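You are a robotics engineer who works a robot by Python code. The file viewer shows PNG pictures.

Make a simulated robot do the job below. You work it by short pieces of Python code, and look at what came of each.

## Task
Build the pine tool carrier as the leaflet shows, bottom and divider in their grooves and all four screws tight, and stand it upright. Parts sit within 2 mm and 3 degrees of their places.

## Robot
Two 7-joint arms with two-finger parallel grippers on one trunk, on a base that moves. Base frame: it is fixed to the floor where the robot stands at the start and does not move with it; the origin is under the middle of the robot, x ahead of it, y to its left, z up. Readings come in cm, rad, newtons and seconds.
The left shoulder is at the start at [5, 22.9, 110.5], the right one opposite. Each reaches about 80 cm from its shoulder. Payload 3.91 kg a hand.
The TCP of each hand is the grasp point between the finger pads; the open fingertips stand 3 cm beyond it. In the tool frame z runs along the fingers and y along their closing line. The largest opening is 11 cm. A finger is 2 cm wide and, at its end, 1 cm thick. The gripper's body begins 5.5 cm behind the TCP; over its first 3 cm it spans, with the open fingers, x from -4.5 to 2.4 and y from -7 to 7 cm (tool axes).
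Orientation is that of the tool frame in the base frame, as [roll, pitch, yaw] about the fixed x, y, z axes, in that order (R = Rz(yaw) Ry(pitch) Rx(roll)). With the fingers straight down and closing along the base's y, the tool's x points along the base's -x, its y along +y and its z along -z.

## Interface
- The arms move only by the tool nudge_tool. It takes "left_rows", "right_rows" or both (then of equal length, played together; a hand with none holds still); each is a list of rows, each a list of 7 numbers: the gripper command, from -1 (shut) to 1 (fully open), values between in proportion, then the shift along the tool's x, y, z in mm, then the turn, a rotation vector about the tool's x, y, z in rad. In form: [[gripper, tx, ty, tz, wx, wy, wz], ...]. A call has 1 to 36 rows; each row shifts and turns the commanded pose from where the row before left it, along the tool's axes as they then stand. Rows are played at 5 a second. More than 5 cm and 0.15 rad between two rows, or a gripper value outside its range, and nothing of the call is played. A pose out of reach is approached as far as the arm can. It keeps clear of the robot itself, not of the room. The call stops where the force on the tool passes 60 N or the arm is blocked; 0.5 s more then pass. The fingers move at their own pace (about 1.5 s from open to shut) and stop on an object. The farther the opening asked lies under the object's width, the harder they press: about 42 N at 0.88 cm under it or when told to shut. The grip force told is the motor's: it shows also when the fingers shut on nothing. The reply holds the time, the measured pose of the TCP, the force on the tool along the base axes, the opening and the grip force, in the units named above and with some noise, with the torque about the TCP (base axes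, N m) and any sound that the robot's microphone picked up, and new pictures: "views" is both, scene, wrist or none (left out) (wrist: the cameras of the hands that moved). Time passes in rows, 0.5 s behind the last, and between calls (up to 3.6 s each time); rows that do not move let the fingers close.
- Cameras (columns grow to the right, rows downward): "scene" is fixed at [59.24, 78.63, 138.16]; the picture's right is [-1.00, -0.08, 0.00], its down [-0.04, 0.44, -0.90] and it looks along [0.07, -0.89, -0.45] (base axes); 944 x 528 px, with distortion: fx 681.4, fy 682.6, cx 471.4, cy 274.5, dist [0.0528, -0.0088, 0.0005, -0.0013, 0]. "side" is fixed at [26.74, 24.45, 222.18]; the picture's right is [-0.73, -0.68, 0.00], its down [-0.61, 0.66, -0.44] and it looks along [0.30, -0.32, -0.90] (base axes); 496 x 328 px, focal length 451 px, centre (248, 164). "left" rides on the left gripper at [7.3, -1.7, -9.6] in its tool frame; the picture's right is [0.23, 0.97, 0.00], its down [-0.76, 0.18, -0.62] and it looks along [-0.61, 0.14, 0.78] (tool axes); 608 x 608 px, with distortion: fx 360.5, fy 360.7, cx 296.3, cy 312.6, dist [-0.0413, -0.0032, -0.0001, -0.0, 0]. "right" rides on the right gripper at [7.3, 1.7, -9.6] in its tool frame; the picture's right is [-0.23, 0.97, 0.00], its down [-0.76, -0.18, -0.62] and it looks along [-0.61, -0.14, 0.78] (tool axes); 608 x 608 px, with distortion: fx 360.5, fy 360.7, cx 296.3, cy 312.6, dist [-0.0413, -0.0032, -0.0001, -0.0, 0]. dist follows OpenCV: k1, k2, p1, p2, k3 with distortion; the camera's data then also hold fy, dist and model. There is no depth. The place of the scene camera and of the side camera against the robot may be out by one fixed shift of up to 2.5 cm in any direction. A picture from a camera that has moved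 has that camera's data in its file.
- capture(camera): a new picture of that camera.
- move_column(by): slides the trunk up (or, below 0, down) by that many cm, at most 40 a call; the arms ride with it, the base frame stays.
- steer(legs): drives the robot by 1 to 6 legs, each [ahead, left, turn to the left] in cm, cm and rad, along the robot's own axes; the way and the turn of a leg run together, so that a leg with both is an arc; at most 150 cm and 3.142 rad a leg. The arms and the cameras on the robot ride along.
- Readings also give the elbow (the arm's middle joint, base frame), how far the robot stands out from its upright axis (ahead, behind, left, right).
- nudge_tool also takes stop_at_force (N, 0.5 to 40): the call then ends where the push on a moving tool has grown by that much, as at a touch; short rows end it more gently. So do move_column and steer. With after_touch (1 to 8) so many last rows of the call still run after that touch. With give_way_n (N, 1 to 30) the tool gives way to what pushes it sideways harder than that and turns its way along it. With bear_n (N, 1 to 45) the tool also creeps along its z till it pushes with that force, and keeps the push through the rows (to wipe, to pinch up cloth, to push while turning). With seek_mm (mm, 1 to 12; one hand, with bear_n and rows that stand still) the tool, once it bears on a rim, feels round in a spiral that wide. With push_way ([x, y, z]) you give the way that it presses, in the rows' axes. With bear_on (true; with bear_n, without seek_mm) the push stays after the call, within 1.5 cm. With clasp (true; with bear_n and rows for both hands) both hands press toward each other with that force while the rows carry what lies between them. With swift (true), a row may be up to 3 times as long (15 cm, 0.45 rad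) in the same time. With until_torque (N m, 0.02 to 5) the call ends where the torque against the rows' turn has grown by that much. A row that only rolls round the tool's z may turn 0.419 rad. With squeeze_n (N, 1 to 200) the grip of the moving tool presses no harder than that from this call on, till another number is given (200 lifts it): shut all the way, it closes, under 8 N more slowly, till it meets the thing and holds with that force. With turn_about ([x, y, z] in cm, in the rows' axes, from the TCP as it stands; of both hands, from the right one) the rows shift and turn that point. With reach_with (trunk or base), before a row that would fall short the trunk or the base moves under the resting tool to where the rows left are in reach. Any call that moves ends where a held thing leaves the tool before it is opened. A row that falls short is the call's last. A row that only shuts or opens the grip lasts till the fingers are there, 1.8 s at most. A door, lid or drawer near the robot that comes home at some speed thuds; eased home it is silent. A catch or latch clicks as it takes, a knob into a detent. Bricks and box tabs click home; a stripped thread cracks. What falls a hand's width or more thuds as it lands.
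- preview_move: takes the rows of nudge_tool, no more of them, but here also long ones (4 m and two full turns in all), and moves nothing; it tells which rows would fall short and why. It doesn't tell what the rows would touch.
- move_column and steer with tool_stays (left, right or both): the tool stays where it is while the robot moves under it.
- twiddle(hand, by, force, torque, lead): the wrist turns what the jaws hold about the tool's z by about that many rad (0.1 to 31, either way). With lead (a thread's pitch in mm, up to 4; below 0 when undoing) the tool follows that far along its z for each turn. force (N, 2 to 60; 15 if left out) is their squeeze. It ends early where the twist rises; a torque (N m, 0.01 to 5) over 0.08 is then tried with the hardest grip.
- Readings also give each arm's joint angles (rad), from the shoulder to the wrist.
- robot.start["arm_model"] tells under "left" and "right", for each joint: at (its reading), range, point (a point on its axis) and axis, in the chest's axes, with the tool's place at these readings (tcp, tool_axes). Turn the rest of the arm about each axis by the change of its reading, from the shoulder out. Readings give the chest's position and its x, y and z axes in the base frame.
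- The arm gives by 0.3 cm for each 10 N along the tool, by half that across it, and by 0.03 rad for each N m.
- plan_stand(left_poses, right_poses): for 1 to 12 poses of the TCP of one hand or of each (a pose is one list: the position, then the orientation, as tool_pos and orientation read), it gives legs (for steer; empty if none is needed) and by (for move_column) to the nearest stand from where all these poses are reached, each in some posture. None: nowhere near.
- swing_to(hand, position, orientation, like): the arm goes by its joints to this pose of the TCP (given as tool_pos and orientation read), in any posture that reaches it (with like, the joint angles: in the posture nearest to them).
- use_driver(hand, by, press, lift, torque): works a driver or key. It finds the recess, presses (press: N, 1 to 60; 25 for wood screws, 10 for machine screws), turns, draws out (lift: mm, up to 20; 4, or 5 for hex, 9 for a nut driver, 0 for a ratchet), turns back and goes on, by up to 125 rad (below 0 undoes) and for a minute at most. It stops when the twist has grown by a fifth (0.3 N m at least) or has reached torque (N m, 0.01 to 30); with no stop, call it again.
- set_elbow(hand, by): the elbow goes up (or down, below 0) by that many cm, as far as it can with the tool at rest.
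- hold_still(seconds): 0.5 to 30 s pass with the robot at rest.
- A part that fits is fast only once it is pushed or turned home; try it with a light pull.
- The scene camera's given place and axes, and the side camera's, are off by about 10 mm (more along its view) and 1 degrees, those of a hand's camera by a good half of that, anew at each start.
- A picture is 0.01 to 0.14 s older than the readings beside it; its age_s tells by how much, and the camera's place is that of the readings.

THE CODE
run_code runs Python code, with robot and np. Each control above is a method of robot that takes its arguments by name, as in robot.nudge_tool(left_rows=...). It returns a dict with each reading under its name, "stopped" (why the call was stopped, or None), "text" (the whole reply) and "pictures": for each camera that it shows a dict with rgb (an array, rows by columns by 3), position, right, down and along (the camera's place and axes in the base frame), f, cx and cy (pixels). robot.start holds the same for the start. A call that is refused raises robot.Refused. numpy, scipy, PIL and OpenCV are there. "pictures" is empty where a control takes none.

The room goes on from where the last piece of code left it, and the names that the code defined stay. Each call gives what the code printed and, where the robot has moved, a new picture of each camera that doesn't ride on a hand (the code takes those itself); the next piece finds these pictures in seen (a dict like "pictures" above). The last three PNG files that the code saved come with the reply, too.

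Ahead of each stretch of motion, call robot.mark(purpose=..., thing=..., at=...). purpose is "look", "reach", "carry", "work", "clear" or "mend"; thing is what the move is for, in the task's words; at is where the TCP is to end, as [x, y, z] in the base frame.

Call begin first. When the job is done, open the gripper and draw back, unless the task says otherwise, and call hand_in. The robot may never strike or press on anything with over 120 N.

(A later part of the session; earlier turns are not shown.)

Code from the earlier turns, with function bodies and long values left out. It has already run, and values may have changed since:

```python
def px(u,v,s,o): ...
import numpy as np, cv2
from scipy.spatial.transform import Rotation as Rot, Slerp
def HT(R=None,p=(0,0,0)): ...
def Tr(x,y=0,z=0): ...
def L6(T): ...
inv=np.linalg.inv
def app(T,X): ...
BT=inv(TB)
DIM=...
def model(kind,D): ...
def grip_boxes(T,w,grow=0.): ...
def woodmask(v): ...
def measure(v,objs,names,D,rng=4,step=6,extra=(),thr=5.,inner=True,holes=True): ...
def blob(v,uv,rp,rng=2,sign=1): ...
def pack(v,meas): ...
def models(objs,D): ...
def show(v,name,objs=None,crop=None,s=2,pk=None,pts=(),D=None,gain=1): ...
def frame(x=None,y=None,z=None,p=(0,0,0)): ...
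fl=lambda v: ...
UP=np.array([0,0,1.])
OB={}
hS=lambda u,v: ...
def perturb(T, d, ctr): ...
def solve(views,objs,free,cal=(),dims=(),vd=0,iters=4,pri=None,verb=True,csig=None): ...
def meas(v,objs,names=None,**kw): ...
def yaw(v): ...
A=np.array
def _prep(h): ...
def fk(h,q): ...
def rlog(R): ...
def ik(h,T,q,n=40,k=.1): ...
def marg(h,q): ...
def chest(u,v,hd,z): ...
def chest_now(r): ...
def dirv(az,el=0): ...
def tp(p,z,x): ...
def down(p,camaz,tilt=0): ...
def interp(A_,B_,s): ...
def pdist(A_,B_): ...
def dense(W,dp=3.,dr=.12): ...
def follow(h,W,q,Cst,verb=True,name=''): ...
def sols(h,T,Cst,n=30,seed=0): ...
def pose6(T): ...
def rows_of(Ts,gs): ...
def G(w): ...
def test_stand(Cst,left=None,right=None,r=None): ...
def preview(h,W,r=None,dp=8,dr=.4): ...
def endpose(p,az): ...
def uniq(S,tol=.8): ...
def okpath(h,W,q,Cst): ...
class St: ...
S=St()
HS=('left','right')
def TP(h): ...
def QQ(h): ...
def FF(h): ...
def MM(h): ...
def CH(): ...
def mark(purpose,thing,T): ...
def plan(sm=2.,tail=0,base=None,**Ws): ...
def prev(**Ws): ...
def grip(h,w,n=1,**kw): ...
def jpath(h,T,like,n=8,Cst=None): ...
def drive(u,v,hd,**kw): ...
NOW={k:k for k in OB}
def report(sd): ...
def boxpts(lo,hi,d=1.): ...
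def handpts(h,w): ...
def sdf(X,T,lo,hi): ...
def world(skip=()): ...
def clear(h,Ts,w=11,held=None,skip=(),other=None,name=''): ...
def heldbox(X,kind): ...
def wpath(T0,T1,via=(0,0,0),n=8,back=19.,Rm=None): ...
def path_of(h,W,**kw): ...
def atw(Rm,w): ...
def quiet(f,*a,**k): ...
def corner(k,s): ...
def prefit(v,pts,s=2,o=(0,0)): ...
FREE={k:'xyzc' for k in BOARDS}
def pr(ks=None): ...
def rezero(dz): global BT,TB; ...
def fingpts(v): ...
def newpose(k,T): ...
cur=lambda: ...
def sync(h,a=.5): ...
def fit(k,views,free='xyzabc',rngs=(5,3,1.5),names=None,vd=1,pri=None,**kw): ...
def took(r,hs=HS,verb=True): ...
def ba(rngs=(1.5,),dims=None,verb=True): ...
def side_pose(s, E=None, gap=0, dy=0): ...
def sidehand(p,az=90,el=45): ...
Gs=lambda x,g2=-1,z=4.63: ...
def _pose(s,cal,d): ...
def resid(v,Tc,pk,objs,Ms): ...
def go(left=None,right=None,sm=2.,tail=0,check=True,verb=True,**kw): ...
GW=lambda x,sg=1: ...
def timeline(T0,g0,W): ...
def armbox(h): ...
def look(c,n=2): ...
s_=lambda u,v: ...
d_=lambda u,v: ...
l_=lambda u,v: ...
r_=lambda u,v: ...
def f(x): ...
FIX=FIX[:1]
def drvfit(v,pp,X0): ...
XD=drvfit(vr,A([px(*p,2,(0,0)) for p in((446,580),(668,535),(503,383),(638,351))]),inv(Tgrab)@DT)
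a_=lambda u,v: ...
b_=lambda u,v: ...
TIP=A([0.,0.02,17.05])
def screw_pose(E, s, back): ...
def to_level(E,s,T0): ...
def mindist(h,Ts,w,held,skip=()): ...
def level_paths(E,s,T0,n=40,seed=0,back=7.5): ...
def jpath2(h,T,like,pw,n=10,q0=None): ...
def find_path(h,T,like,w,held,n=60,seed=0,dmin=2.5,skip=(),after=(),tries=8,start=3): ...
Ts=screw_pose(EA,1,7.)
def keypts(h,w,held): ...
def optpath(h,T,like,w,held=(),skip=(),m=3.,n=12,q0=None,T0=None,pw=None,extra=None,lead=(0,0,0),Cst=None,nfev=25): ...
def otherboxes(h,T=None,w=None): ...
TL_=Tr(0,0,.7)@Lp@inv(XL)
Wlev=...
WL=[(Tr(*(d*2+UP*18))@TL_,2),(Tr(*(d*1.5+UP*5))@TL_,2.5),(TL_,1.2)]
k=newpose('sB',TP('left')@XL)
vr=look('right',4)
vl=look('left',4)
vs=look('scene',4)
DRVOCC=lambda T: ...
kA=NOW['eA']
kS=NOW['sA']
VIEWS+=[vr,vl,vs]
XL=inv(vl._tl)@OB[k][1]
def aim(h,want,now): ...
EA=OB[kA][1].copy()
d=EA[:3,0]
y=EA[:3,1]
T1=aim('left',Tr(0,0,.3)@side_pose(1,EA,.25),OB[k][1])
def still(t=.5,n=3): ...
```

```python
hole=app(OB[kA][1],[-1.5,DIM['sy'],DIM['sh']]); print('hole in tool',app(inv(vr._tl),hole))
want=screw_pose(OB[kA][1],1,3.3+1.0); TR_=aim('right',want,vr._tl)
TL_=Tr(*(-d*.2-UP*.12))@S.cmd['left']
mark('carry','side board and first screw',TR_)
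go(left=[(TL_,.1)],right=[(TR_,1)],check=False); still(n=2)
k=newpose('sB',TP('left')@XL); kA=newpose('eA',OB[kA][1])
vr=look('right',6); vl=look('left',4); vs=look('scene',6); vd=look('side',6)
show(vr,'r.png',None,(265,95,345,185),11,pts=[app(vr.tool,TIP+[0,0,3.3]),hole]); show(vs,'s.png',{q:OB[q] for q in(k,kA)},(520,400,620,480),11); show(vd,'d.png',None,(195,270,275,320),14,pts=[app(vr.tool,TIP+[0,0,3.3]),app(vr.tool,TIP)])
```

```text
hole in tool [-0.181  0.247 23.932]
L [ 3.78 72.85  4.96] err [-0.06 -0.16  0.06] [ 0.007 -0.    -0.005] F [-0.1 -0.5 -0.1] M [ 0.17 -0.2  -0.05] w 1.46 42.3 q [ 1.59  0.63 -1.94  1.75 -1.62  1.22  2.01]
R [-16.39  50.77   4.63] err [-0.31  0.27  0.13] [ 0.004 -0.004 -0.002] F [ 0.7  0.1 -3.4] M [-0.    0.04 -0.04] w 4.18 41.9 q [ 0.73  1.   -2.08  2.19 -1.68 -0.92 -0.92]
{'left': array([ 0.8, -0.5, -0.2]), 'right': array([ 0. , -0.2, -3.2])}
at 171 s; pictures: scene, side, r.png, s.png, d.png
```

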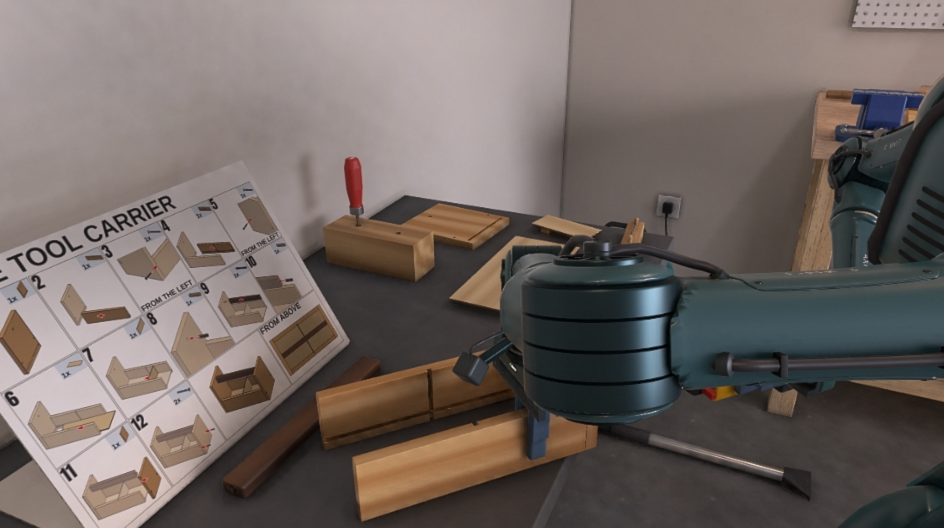

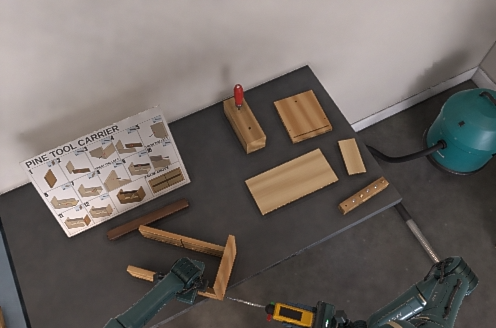

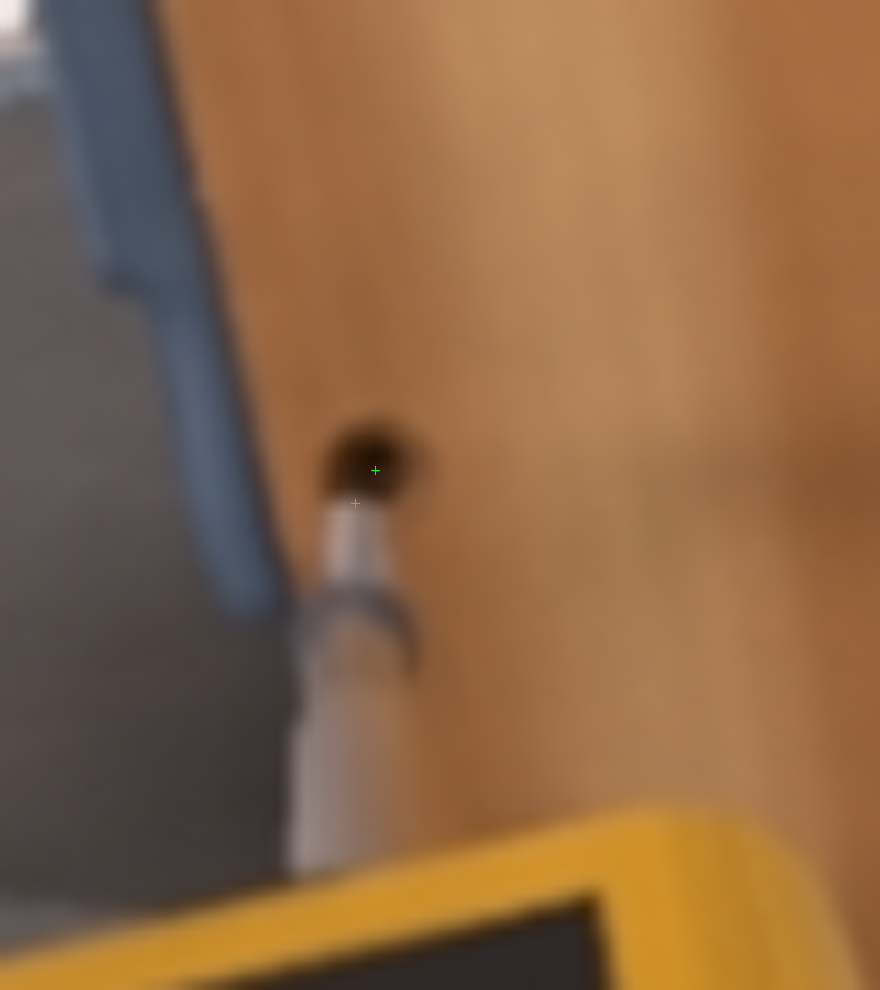

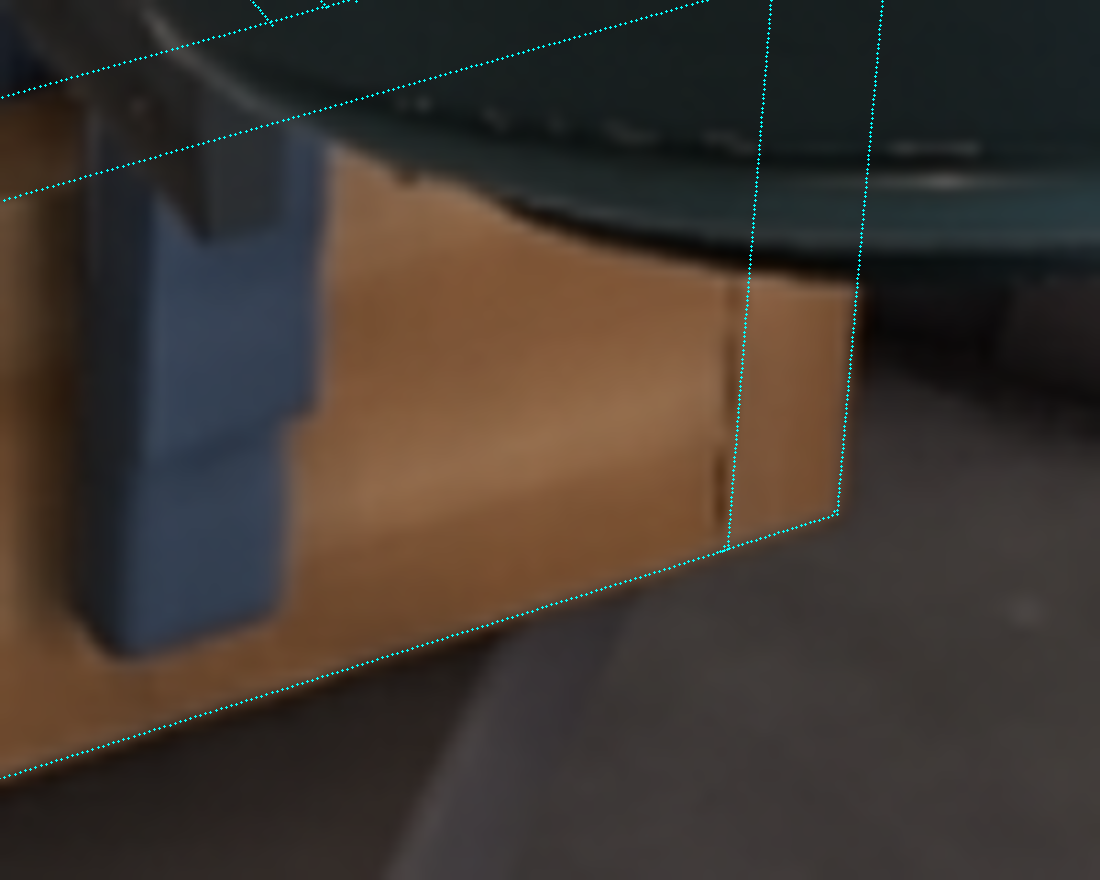

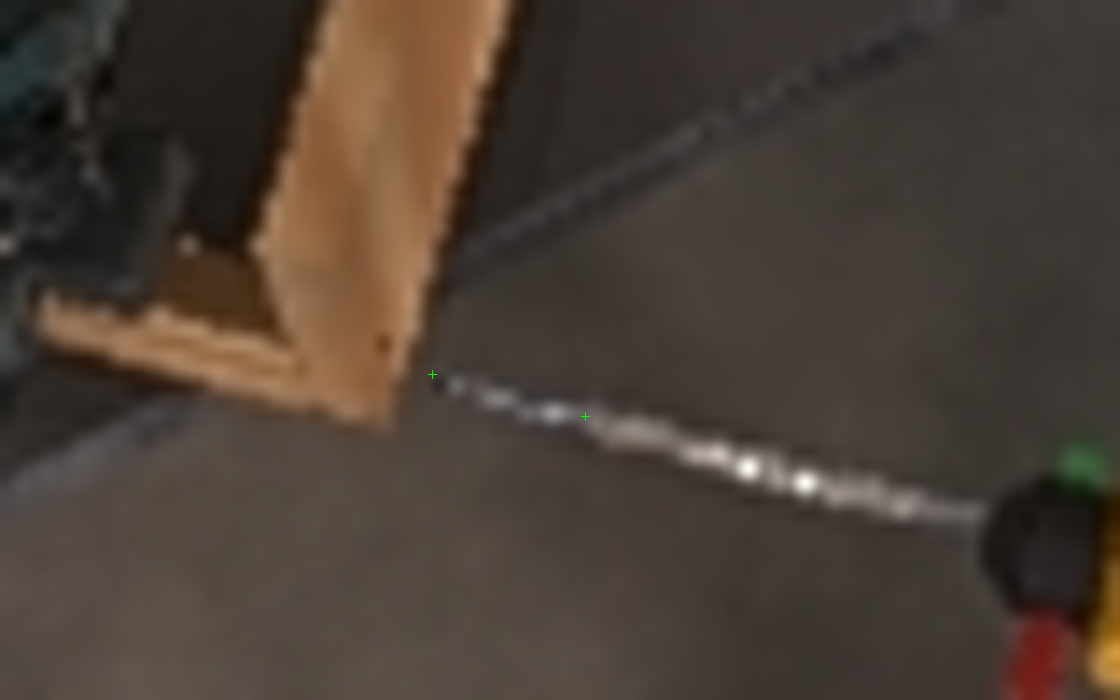

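```python
def darkmask(v,th=45):
    im=cv2.GaussianBlur(v.img,(0,0),1.); r,g,b=im[...,0],im[...,1],im[...,2]
    return cv2.dilate(((g>r*1.05+1)&(r<th*2)).astype(np.uint8),np.ones((5,5),np.uint8))>0
def prep(v,keys,tie=None,drv=False):
    v.keys=keys
    if tie: v.tie=tie
    if v.c in('scene','side'):
        v.extra=list(FIX)+[b for h in HS for b in grip_boxes(TP(h),S.r[h+'_width'],.3)]; v.mask|=darkmask(v)
    if drv: v.extra=list(v.extra)+DRVOCC(TP('right'))
def fit2(free,views,rngs=(3,2,1.5),pri=None,verb=True):
    for rng in rngs:
        for v in views: meas(v,OB,rng=rng,thr=3,step=4)
        sd=solve(views,OB,free,vd=1,verb=verb and rng==rngs[-1],pri=pri)
    if verb:
        for q,m in free.items(): pr([q]); print('   sd',np.round([sd[('o',q,'xyzabc'.index(c))] for c in m],3))
prep(vr,[kA],drv=True); prep(vl,[k,kA,kS],(k,1)); prep(vs,[k,kA,kS]); prep(vd,[k,kA,kS])
fit2({k:'xyzabc',kA:'xyc'},[vr,vl,vs,vd])
print('side vs place',L6(inv(side_pose(1,OB[kA][1]))@OB[k][1]),'pilot',app(inv(OB[kA][1])@OB[k][1],[13.46,0,DIM['sh']])-[0,DIM['sy'],DIM['sh']])
hole=app(OB[kA][1],[-1.47,DIM['sy'],DIM['sh']]); print('hole in tool',app(inv(vr._tl),hole),vr.d,vl.d)
print(drvfit(vr,A([px(*p,2,(0,0)) for p in((446,580),(668,535),(503,383),(638,351))]),XD)[:3,3])
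show(vs,'s.png',None,(330,390,610,528),5,pk=vs.pk); show(vr,'r.png',{kA:OB[kA]},(210,100,350,300),6)
```

```text
fit [('right', 87, 0.09), ('left', 688, 0.05), ('scene', 400, 0.16), ('side', 107, 0.13)]
sB5 [ 8.071 77.625 -0.034] -132.1 up [-0.001 -0.005  1.   ]
   sd [0.024 0.032 0.032 0.002 0.002 0.001]
eA5 [ 4.174 63.076 -0.053] 48.1 up [0. 0. 1.]
   sd [0.037 0.046 0.004]
side vs place [ 0.027 -0.051  0.019 -0.005  0.001 -0.003] pilot [-0.032  0.075  0.008]
hole in tool [-0.093  0.147 21.446] [ 0.044  0.012 -0.03  -0.     0.    -0.   ] [0.021 0.014 0.05  0.001 0.    0.   ]
[ 0.007  0.007 -0.031 -0.001 -0.    -0.001] [ 0.2 -0.1 -0.1  0.  -0.6  0.3  0.5 -0.2]
[ 0.012  0.001 -4.961]
at 171 s; pictures: s.png, r.png
```

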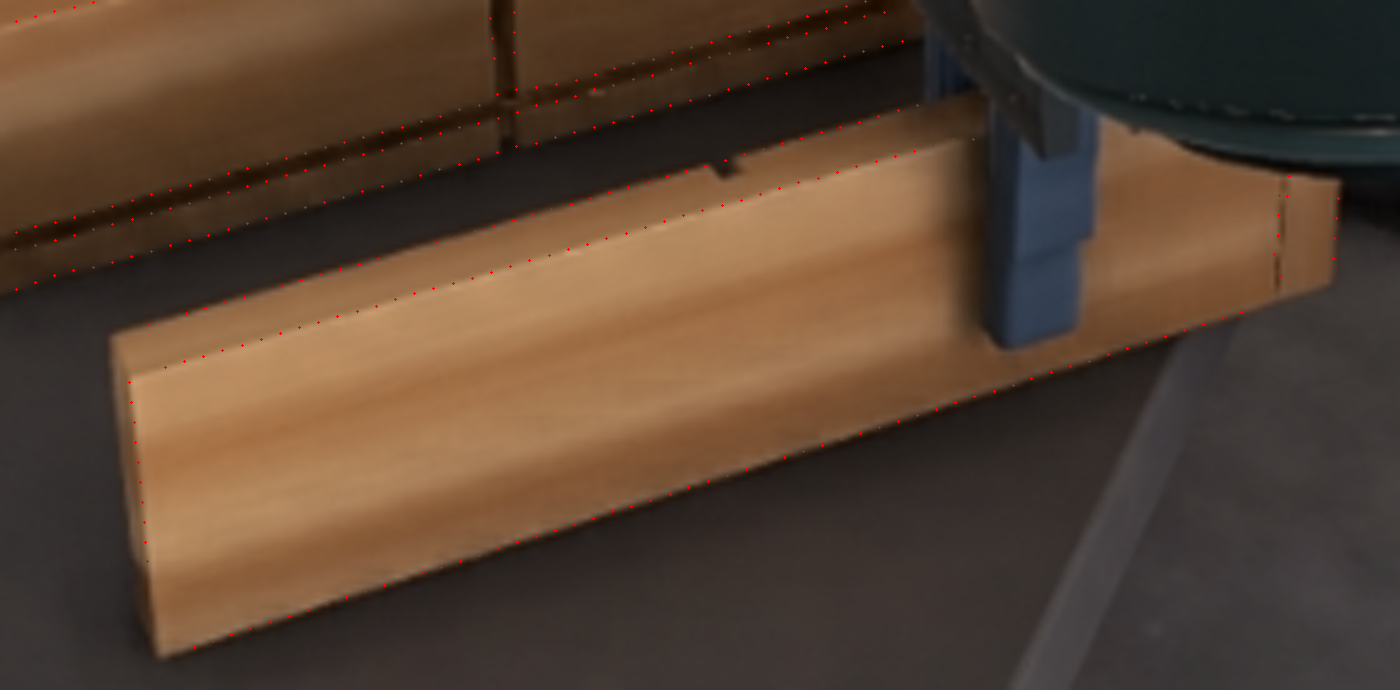

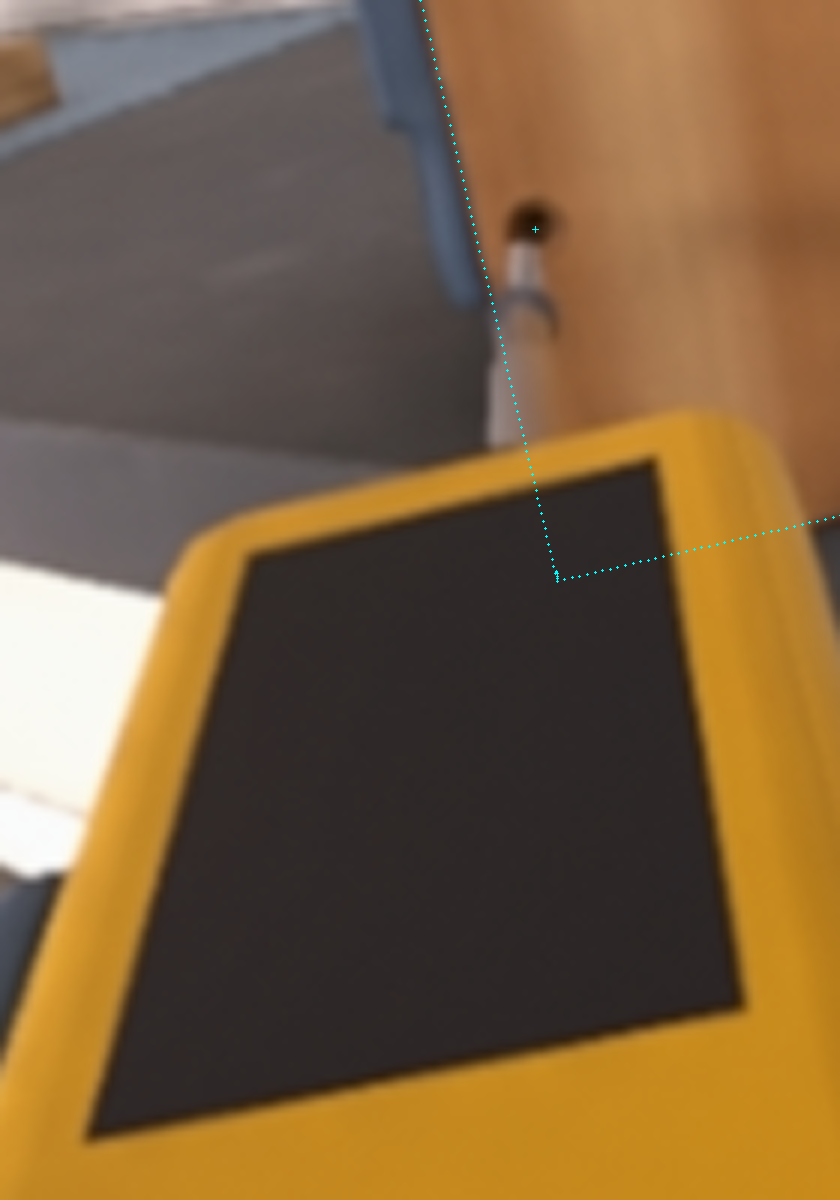

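```python
TR_=S.cmd['right']@Tr(-.04,.125,.6)
c=S.cmd['left']; TL_=Tr(*(-y*.03-UP*.17))@perturb(c,np.r_[0,0,0,-d*.004+y*-.004],np.zeros(3))
mark('work','first screw',TR_)
go(left=[(TL_,.1)],right=[(TR_,.3)],check=False); still(n=2); print(MM('left'))
print('side vs place',L6(inv(side_pose(1,OB[kA][1]))@TP('left')@XL))
vr=look('right',6); vs=look('scene',6); prep(vr,[kA],drv=True)
fit2({},[vr],verb=False); print('hole in tool',app(inv(vr._tl),hole),vr.d)
show(vr,'r.png',None,(275,115,325,170),16,pts=[app(vr._tl,TIP+[0,0,3.3]),hole]); show(vs,'s.png',None,(520,400,620,480),11)
```

```text
L [ 3.81 72.8   4.95] err [-0.05 -0.18  0.22] [ 0.003 -0.002 -0.002] F [-1.2 -0.5  6.9] M [ 0.14 -0.02  0.03] w 1.46 41.6 q [ 1.59  0.63 -1.94  1.75 -1.62  1.22  2.02]
R [-15.78  51.11   4.58] err [-0.2   0.25  0.12] [ 0.001 -0.002  0.002] F [-0.3 -0.1 -2.8] M [-0.05  0.06 -0.02] w 4.18 41.1 q [ 0.74  0.99 -2.07  2.19 -1.66 -0.91 -0.93]
{'left': array([-1.2,  0.9,  7.1]), 'right': array([ 0.1,  0. , -3. ])}
[0.124 0.067 0.01 ]
side vs place [ 0.037  0.006  0.088  0.005  0.004 -0.   ]
hole in tool [-0.049  0.052 20.772] [ 0.025  0.008  0.01  -0.     0.     0.   ]
at 173 s; pictures: scene, side, r.png, s.png
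```

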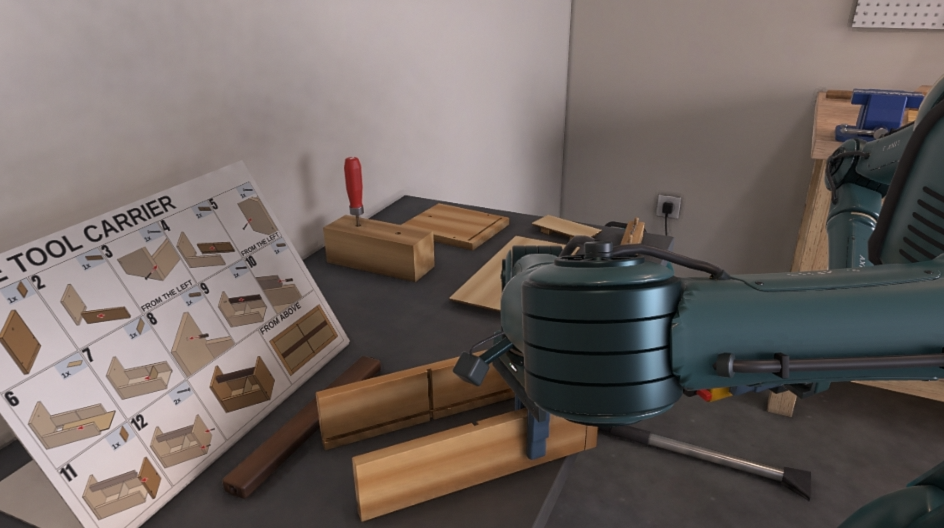

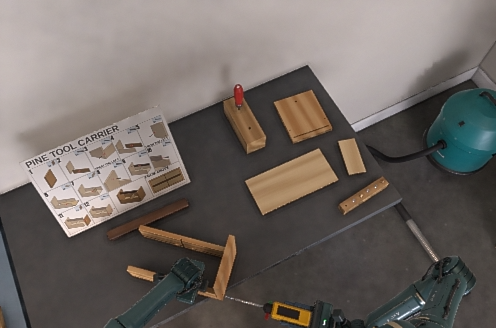

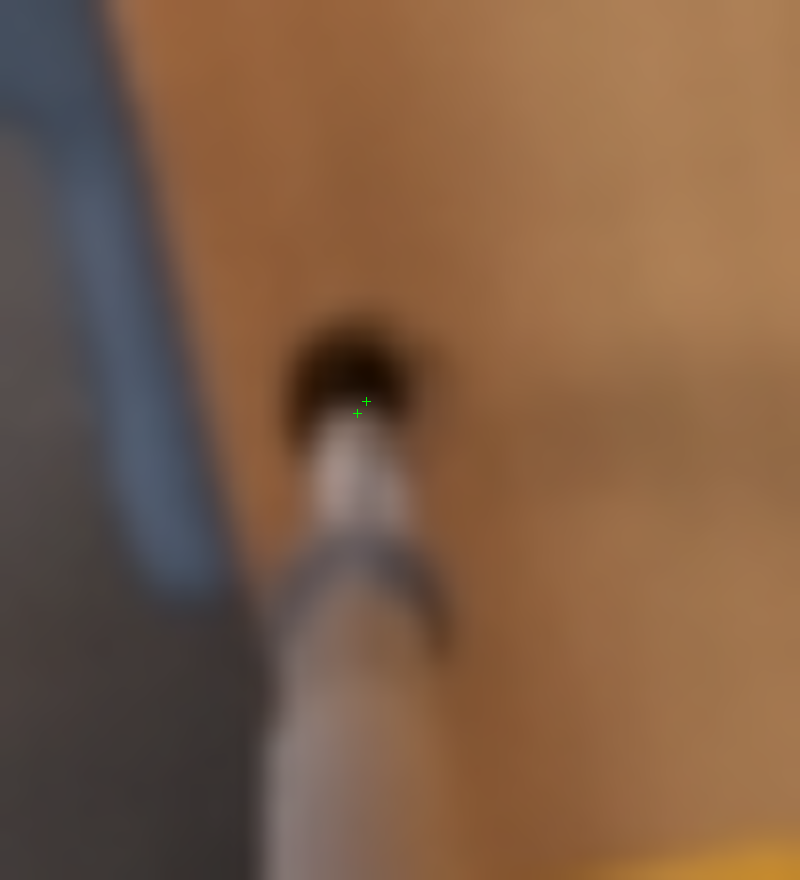

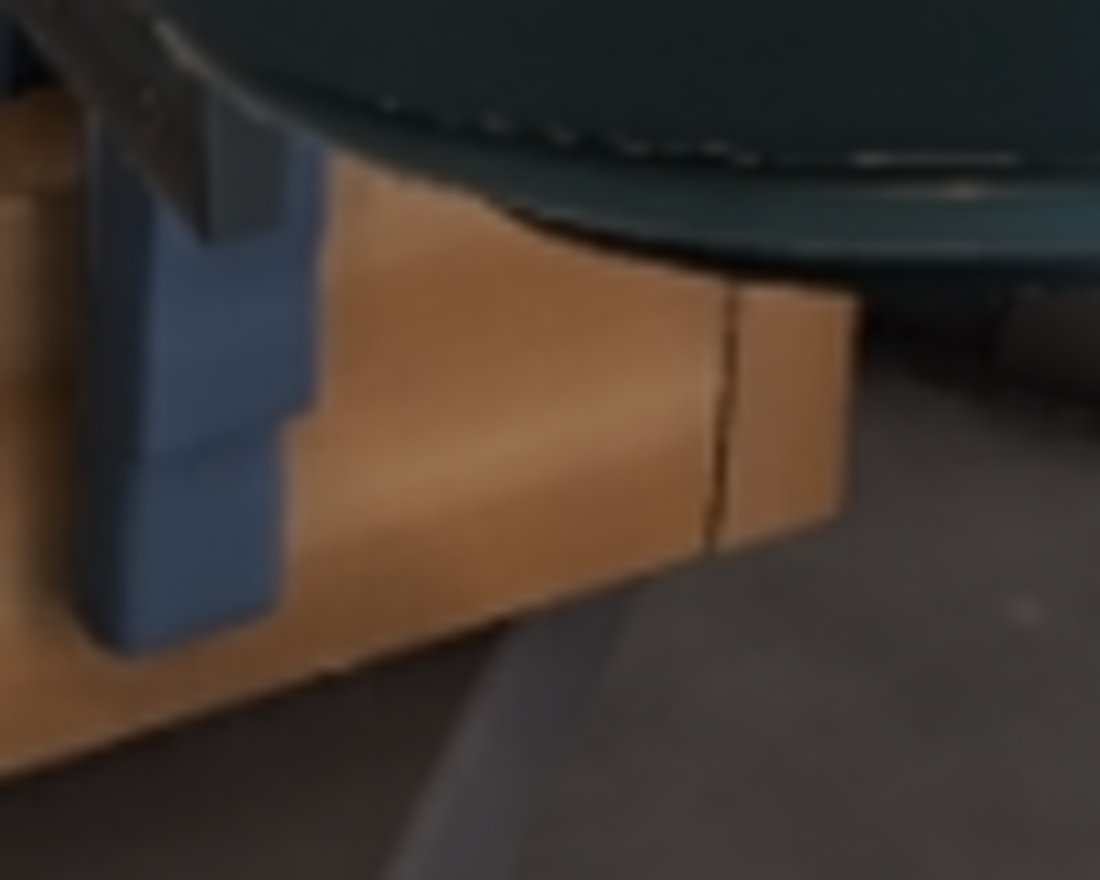

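```python
go(left=[(Tr(*(-d*.13))@S.cmd['left'],.1)],check=False)
Tb={h:TP(h) for h in HS}
mark('work','first screw',TP('right')@Tr(0,0,3.8))
r=took(robot.use_driver(hand='right',by=125,press=25,lift=15)); print(r['text'][-300:])
for h in HS: print(h,L6(inv(Tb[h])@TP(h)))
vr=look('right',4); vs=look('scene',4); vl=look('left',3)
show(vr,'r.png',None,(150,0,500,300),3.5); show(vs,'s.png',{q:OB[q] for q in(k,kA)},(330,380,640,528),4.5)
```

```text
L [ 3.81 72.8   4.95] err [ 0.03 -0.09  0.22] [ 0.003 -0.002 -0.002] F [-1.3  0.3  4. ] M [ 0.14 -0.06  0.06] w 1.46 42.4 q [ 1.59  0.63 -1.94  1.75 -1.62  1.22  2.02]
STOP: the driver has come to a stand: the screw is home, or wants a harder push {'turned': 0.0}
L [ 3.87 72.99  4.9 ] err [0.09 0.11 0.17] [0.007 0.003 0.001] F [5.  6.  4.5] M [0.03 0.32 0.02] w 1.46 42.0 q [ 1.59  0.63 -1.94  1.74 -1.62  1.22  2.01]
R [-12.93  54.32   4.41] err [ 2.66  3.46 -0.05] [-0.013 -0.034 -0.004] F [-4.5 -3.2 -3.4] M [-0.12 -0.15 -0.01] w 4.18 41.3 q [ 0.7   0.88 -1.95  2.13 -1.55 -0.85 -1.03]
38.8, 11.5]
robot x, y, heading: [9.18, 20.56, -0.405]
stands out: [51.0, 29.5, 46.6, 52.3]
chest position: [9.29, 20.8, 116.77]
chest axes: [[0.92, -0.392, 0.0001], [0.392, 0.92, 0.0], [0.0, 0.0001, 1.0]]
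turned: 0.0
stopped: the driver has come to a stand: the screw is home, or wants a harder push
left [ 0.181 -0.086  0.049  0.007 -0.    -0.003]
right [-0.197 -0.112  4.297 -0.005  0.01  -0.033]
at 203 s; pictures: scene, side, r.png, s.png
```

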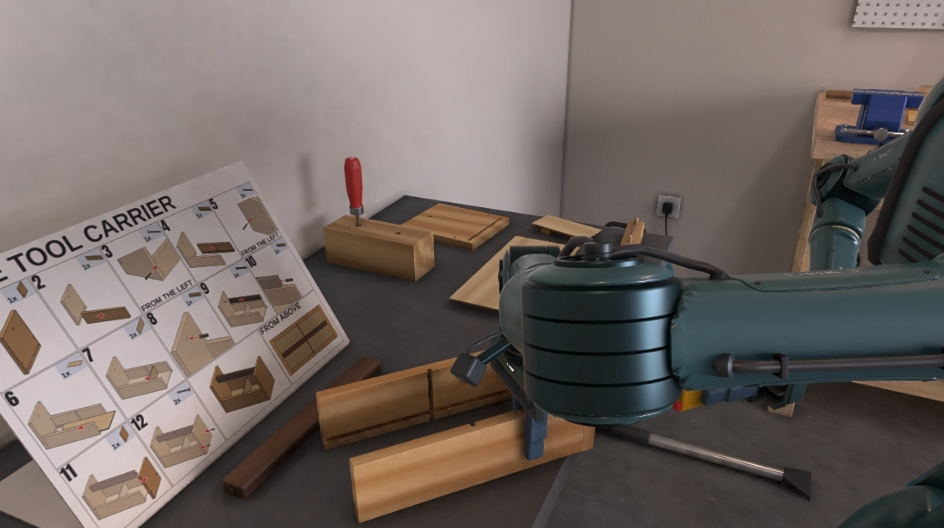

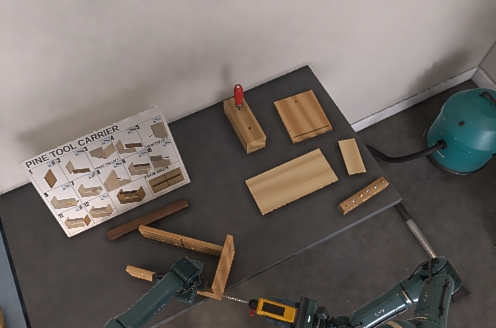

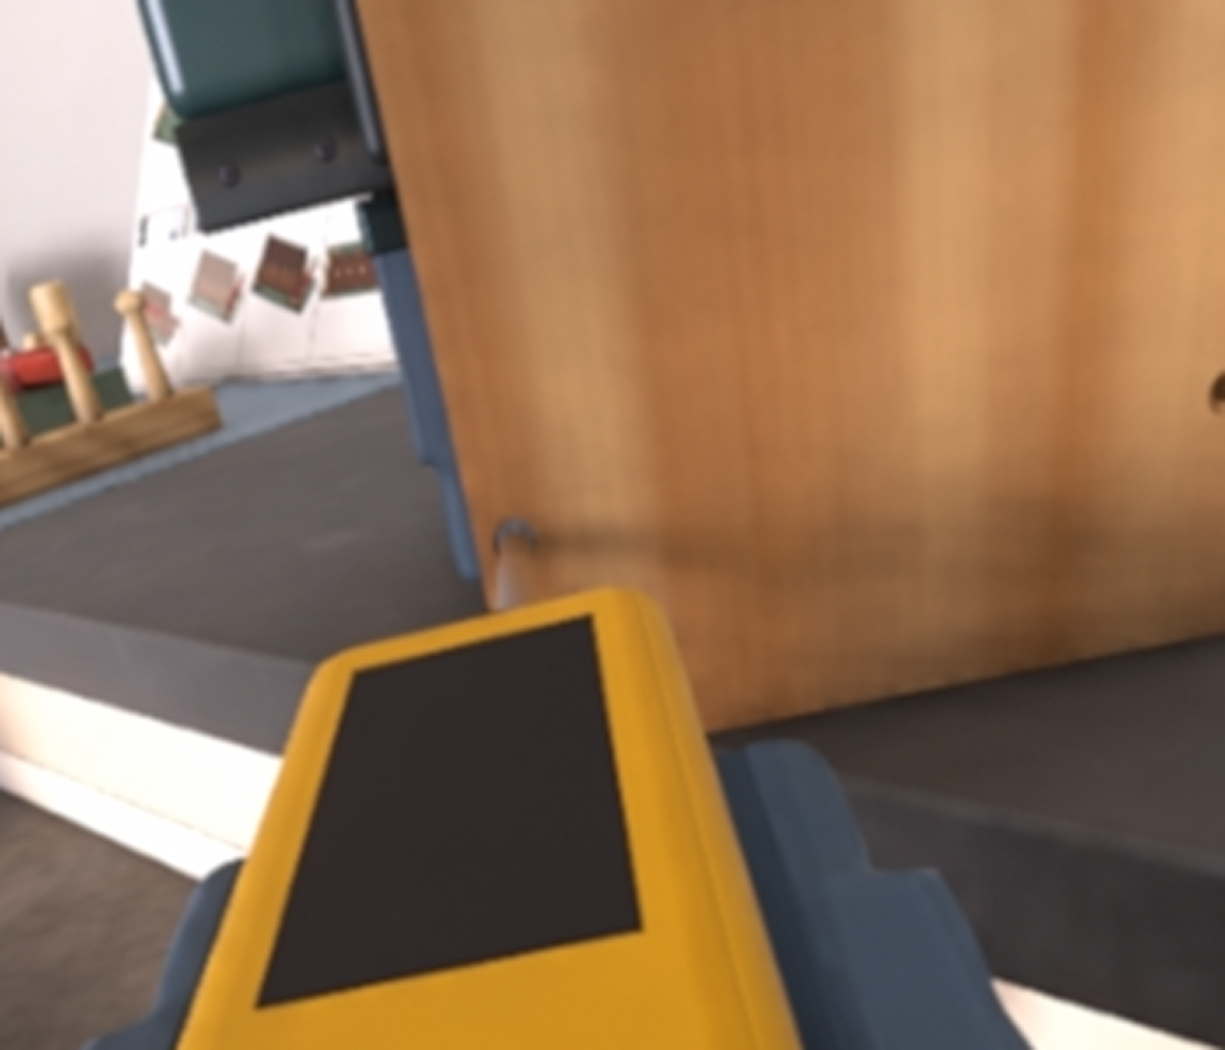

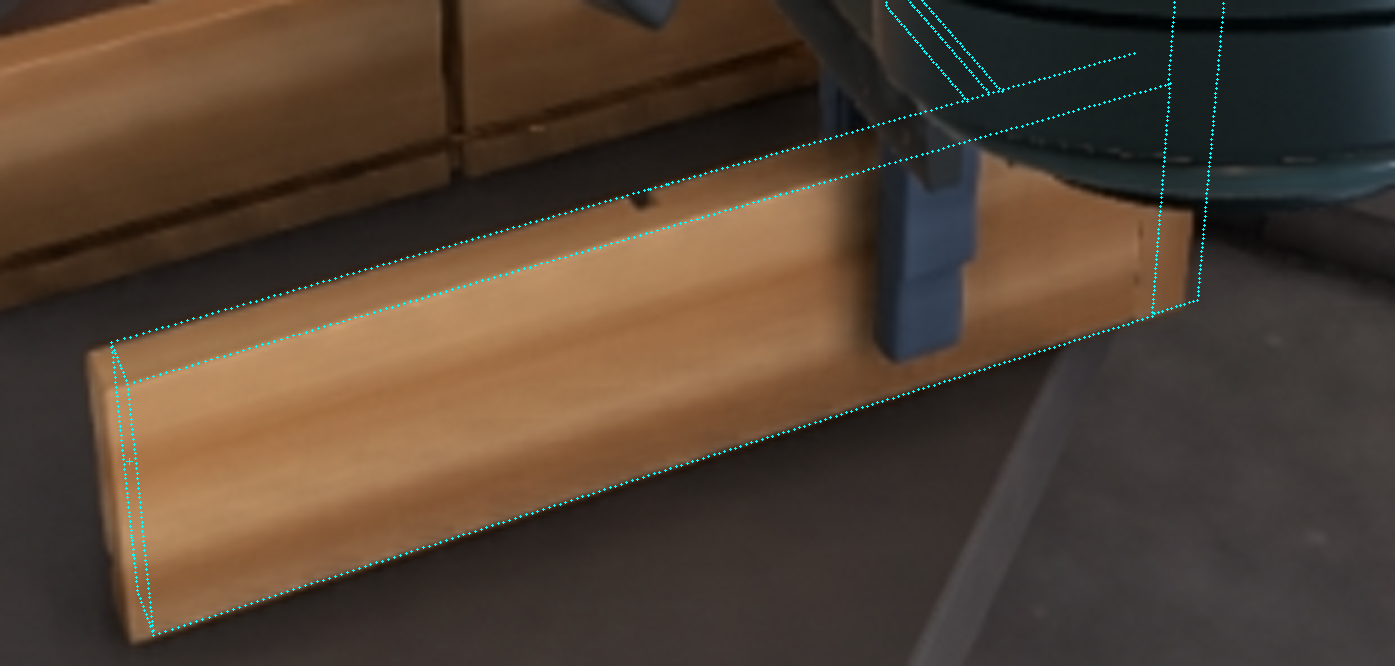

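```python
k=newpose('sB',Tr(*(d*.4))@OB[k][1]); kA=newpose('eA',Tr(*(d*.4))@OB[kA][1])
prep(vr,[kA],drv=True); fit2({kA:'xyzabc'},[vr],rngs=(5,3,1.5),pri={kA:(1,1,.03,.005,.005,.05)}); print('bit tip in end frame',app(inv(OB[kA][1])@vr._tl,TIP))
S.cmd['right']=TP('right'); c=S.cmd['right']
mark('clear','first screw',c@Tr(0,0,-2.2)); go(right=[(c@Tr(0,0,-.8),.3),(c@Tr(0,0,-2.2),.7)],check=False); still(n=2)
vr=look('right',6); vs=look('scene',6); vl=look('left',3); vd=look('side',4)
k=newpose('sB',OB[k][1]); kA=newpose('eA',OB[kA][1])
prep(vr,[kA],drv=True); prep(vl,[k,kA,kS],(k,1)); prep(vs,[k,kA,kS]); prep(vd,[k,kA,kS])
fit2({k:'xyzabc',kA:'xyzabc'},[vr,vl,vs,vd],rngs=(5,3,1.5))
print('side vs place',L6(inv(side_pose(1,OB[kA][1]))@OB[k][1]),'pilot',app(inv(OB[kA][1])@OB[k][1],[13.46,0,DIM['sh']])-[0,DIM['sy'],DIM['sh']]); print(inv(vl._tl)@OB[k][1])
show(vr,'r.png',None,(270,115,330,175),14); show(vs,'s.png',None,(520,400,620,480),11)
```

```text
fit [('right', 89, 0.07)]
eA6 [ 4.373 63.408 -0.065] 49.02 up [-0.007 -0.003  1.   ]
   sd [0.082 0.084 0.028 0.003 0.004 0.011]
bit tip in end frame [-1.193  6.695  4.662]
R [-14.38  52.81   4.52] err [0.02 0.12 0.13] [0.005 0.007 0.   ] F [ 0.4 -0.6 -2. ] M [-0.09  0.01  0.02] w 4.18 41.2 q [ 0.69  0.94 -1.97  2.16 -1.61 -0.86 -0.99]
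{'left': array([1.6, 2.3, 4.9]), 'right': array([-0.2, -0. , -3.3])}
fit [('right', 92, 0.11), ('left', 651, 0.1), ('scene', 390, 0.14), ('side', 109, 0.11)]
sB7 [ 8.301 77.9    0.001] -131.93 up [ 0.003 -0.009  1.   ]
   sd [0.042 0.058 0.034 0.002 0.002 0.001]
eA7 [ 4.323 63.285 -0.059] 48.13 up [-0.003 -0.007  1.   ]
   sd [0.036 0.048 0.038 0.003 0.003 0.004]
side vs place [-0.079 -0.029  0.146 -0.017 -0.001 -0.001] pilot [ 0.08  -0.036  0.152]
[[-1.    -0.002  0.001  6.673]
 [-0.002  1.     0.012 -0.023]
 [-0.001  0.012 -1.     4.865]
 [ 0.     0.     0.     1.   ]]
at 206 s; pictures: scene, side, r.png, s.png
```

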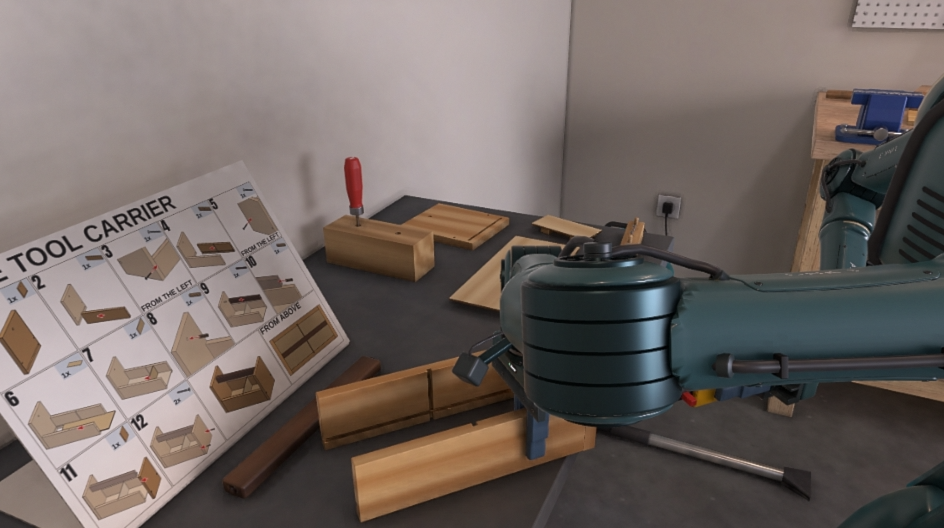

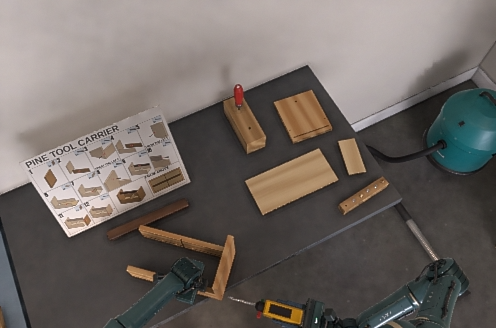

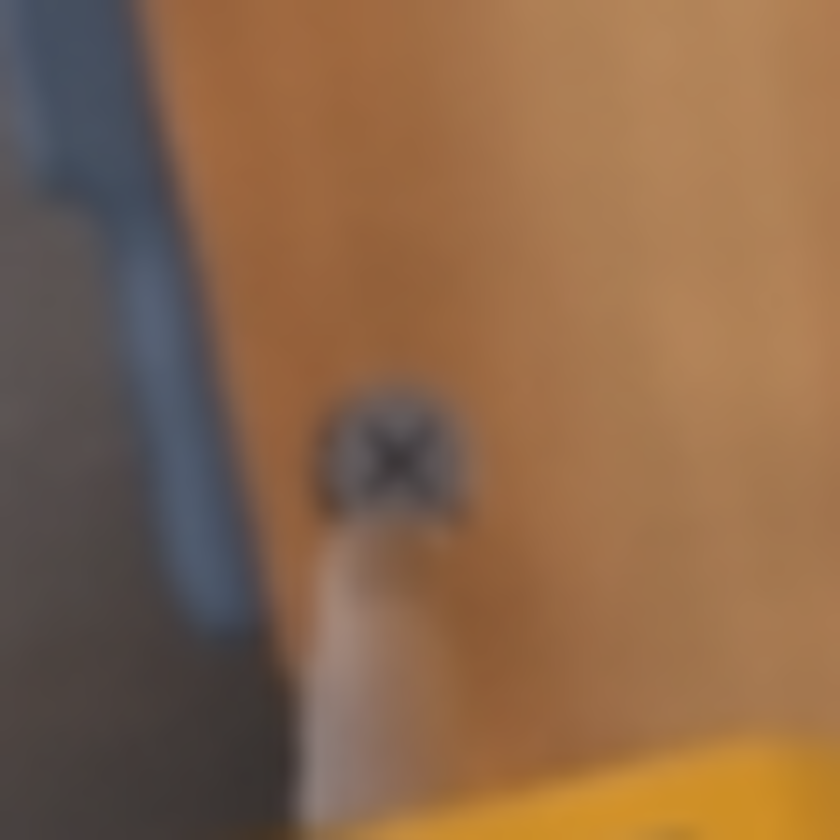

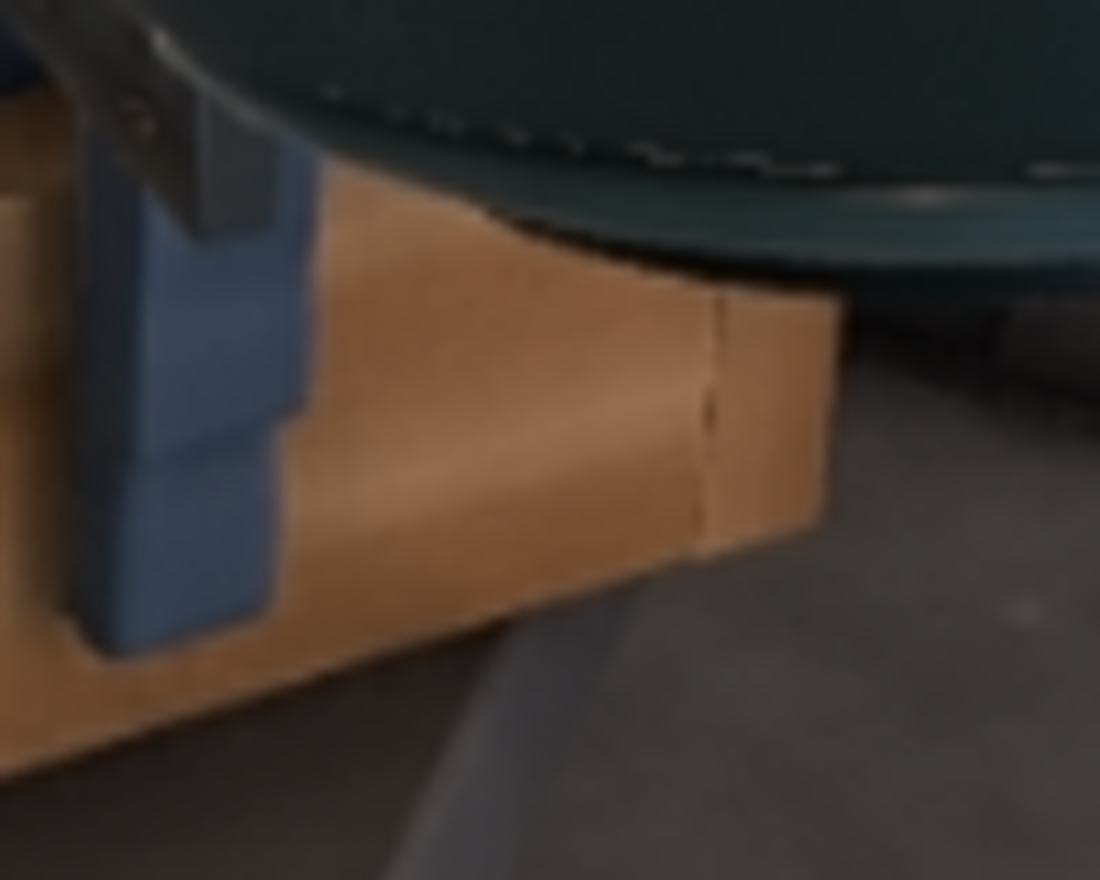

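```python
import inspect
vs={c:look(c,2) for c in ['scene','side','left','right']}
for c in ['scene','left','right']:
    show(vs[c],'s_'+c)
print(TP('left'),TP('right'),FF('left'),FF('right'))
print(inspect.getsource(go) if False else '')
import glob;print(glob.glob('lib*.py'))
```

```text
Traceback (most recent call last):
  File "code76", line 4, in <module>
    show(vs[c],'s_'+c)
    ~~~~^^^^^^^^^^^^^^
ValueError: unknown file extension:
at 206 s; pictures: none, as the robot has not moved
```

```python
for c in ['scene','left','right']:
    show(vs[c],'s_'+c+'.png')
print(TP('left'),TP('right'),FF('left'),FF('right'))
import glob;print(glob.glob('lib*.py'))
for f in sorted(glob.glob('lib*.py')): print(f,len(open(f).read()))
```

```text
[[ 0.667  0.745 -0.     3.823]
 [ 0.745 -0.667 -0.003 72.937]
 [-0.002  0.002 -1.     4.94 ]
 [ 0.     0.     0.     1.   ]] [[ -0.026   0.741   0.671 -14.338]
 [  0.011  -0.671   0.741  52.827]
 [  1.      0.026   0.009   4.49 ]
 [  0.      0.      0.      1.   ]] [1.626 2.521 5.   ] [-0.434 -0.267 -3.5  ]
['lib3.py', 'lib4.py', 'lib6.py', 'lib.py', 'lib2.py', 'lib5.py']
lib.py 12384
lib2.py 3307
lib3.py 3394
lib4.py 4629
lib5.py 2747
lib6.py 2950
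at 206 s; pictures: s_scene.png, s_left.png, s_right.png
```

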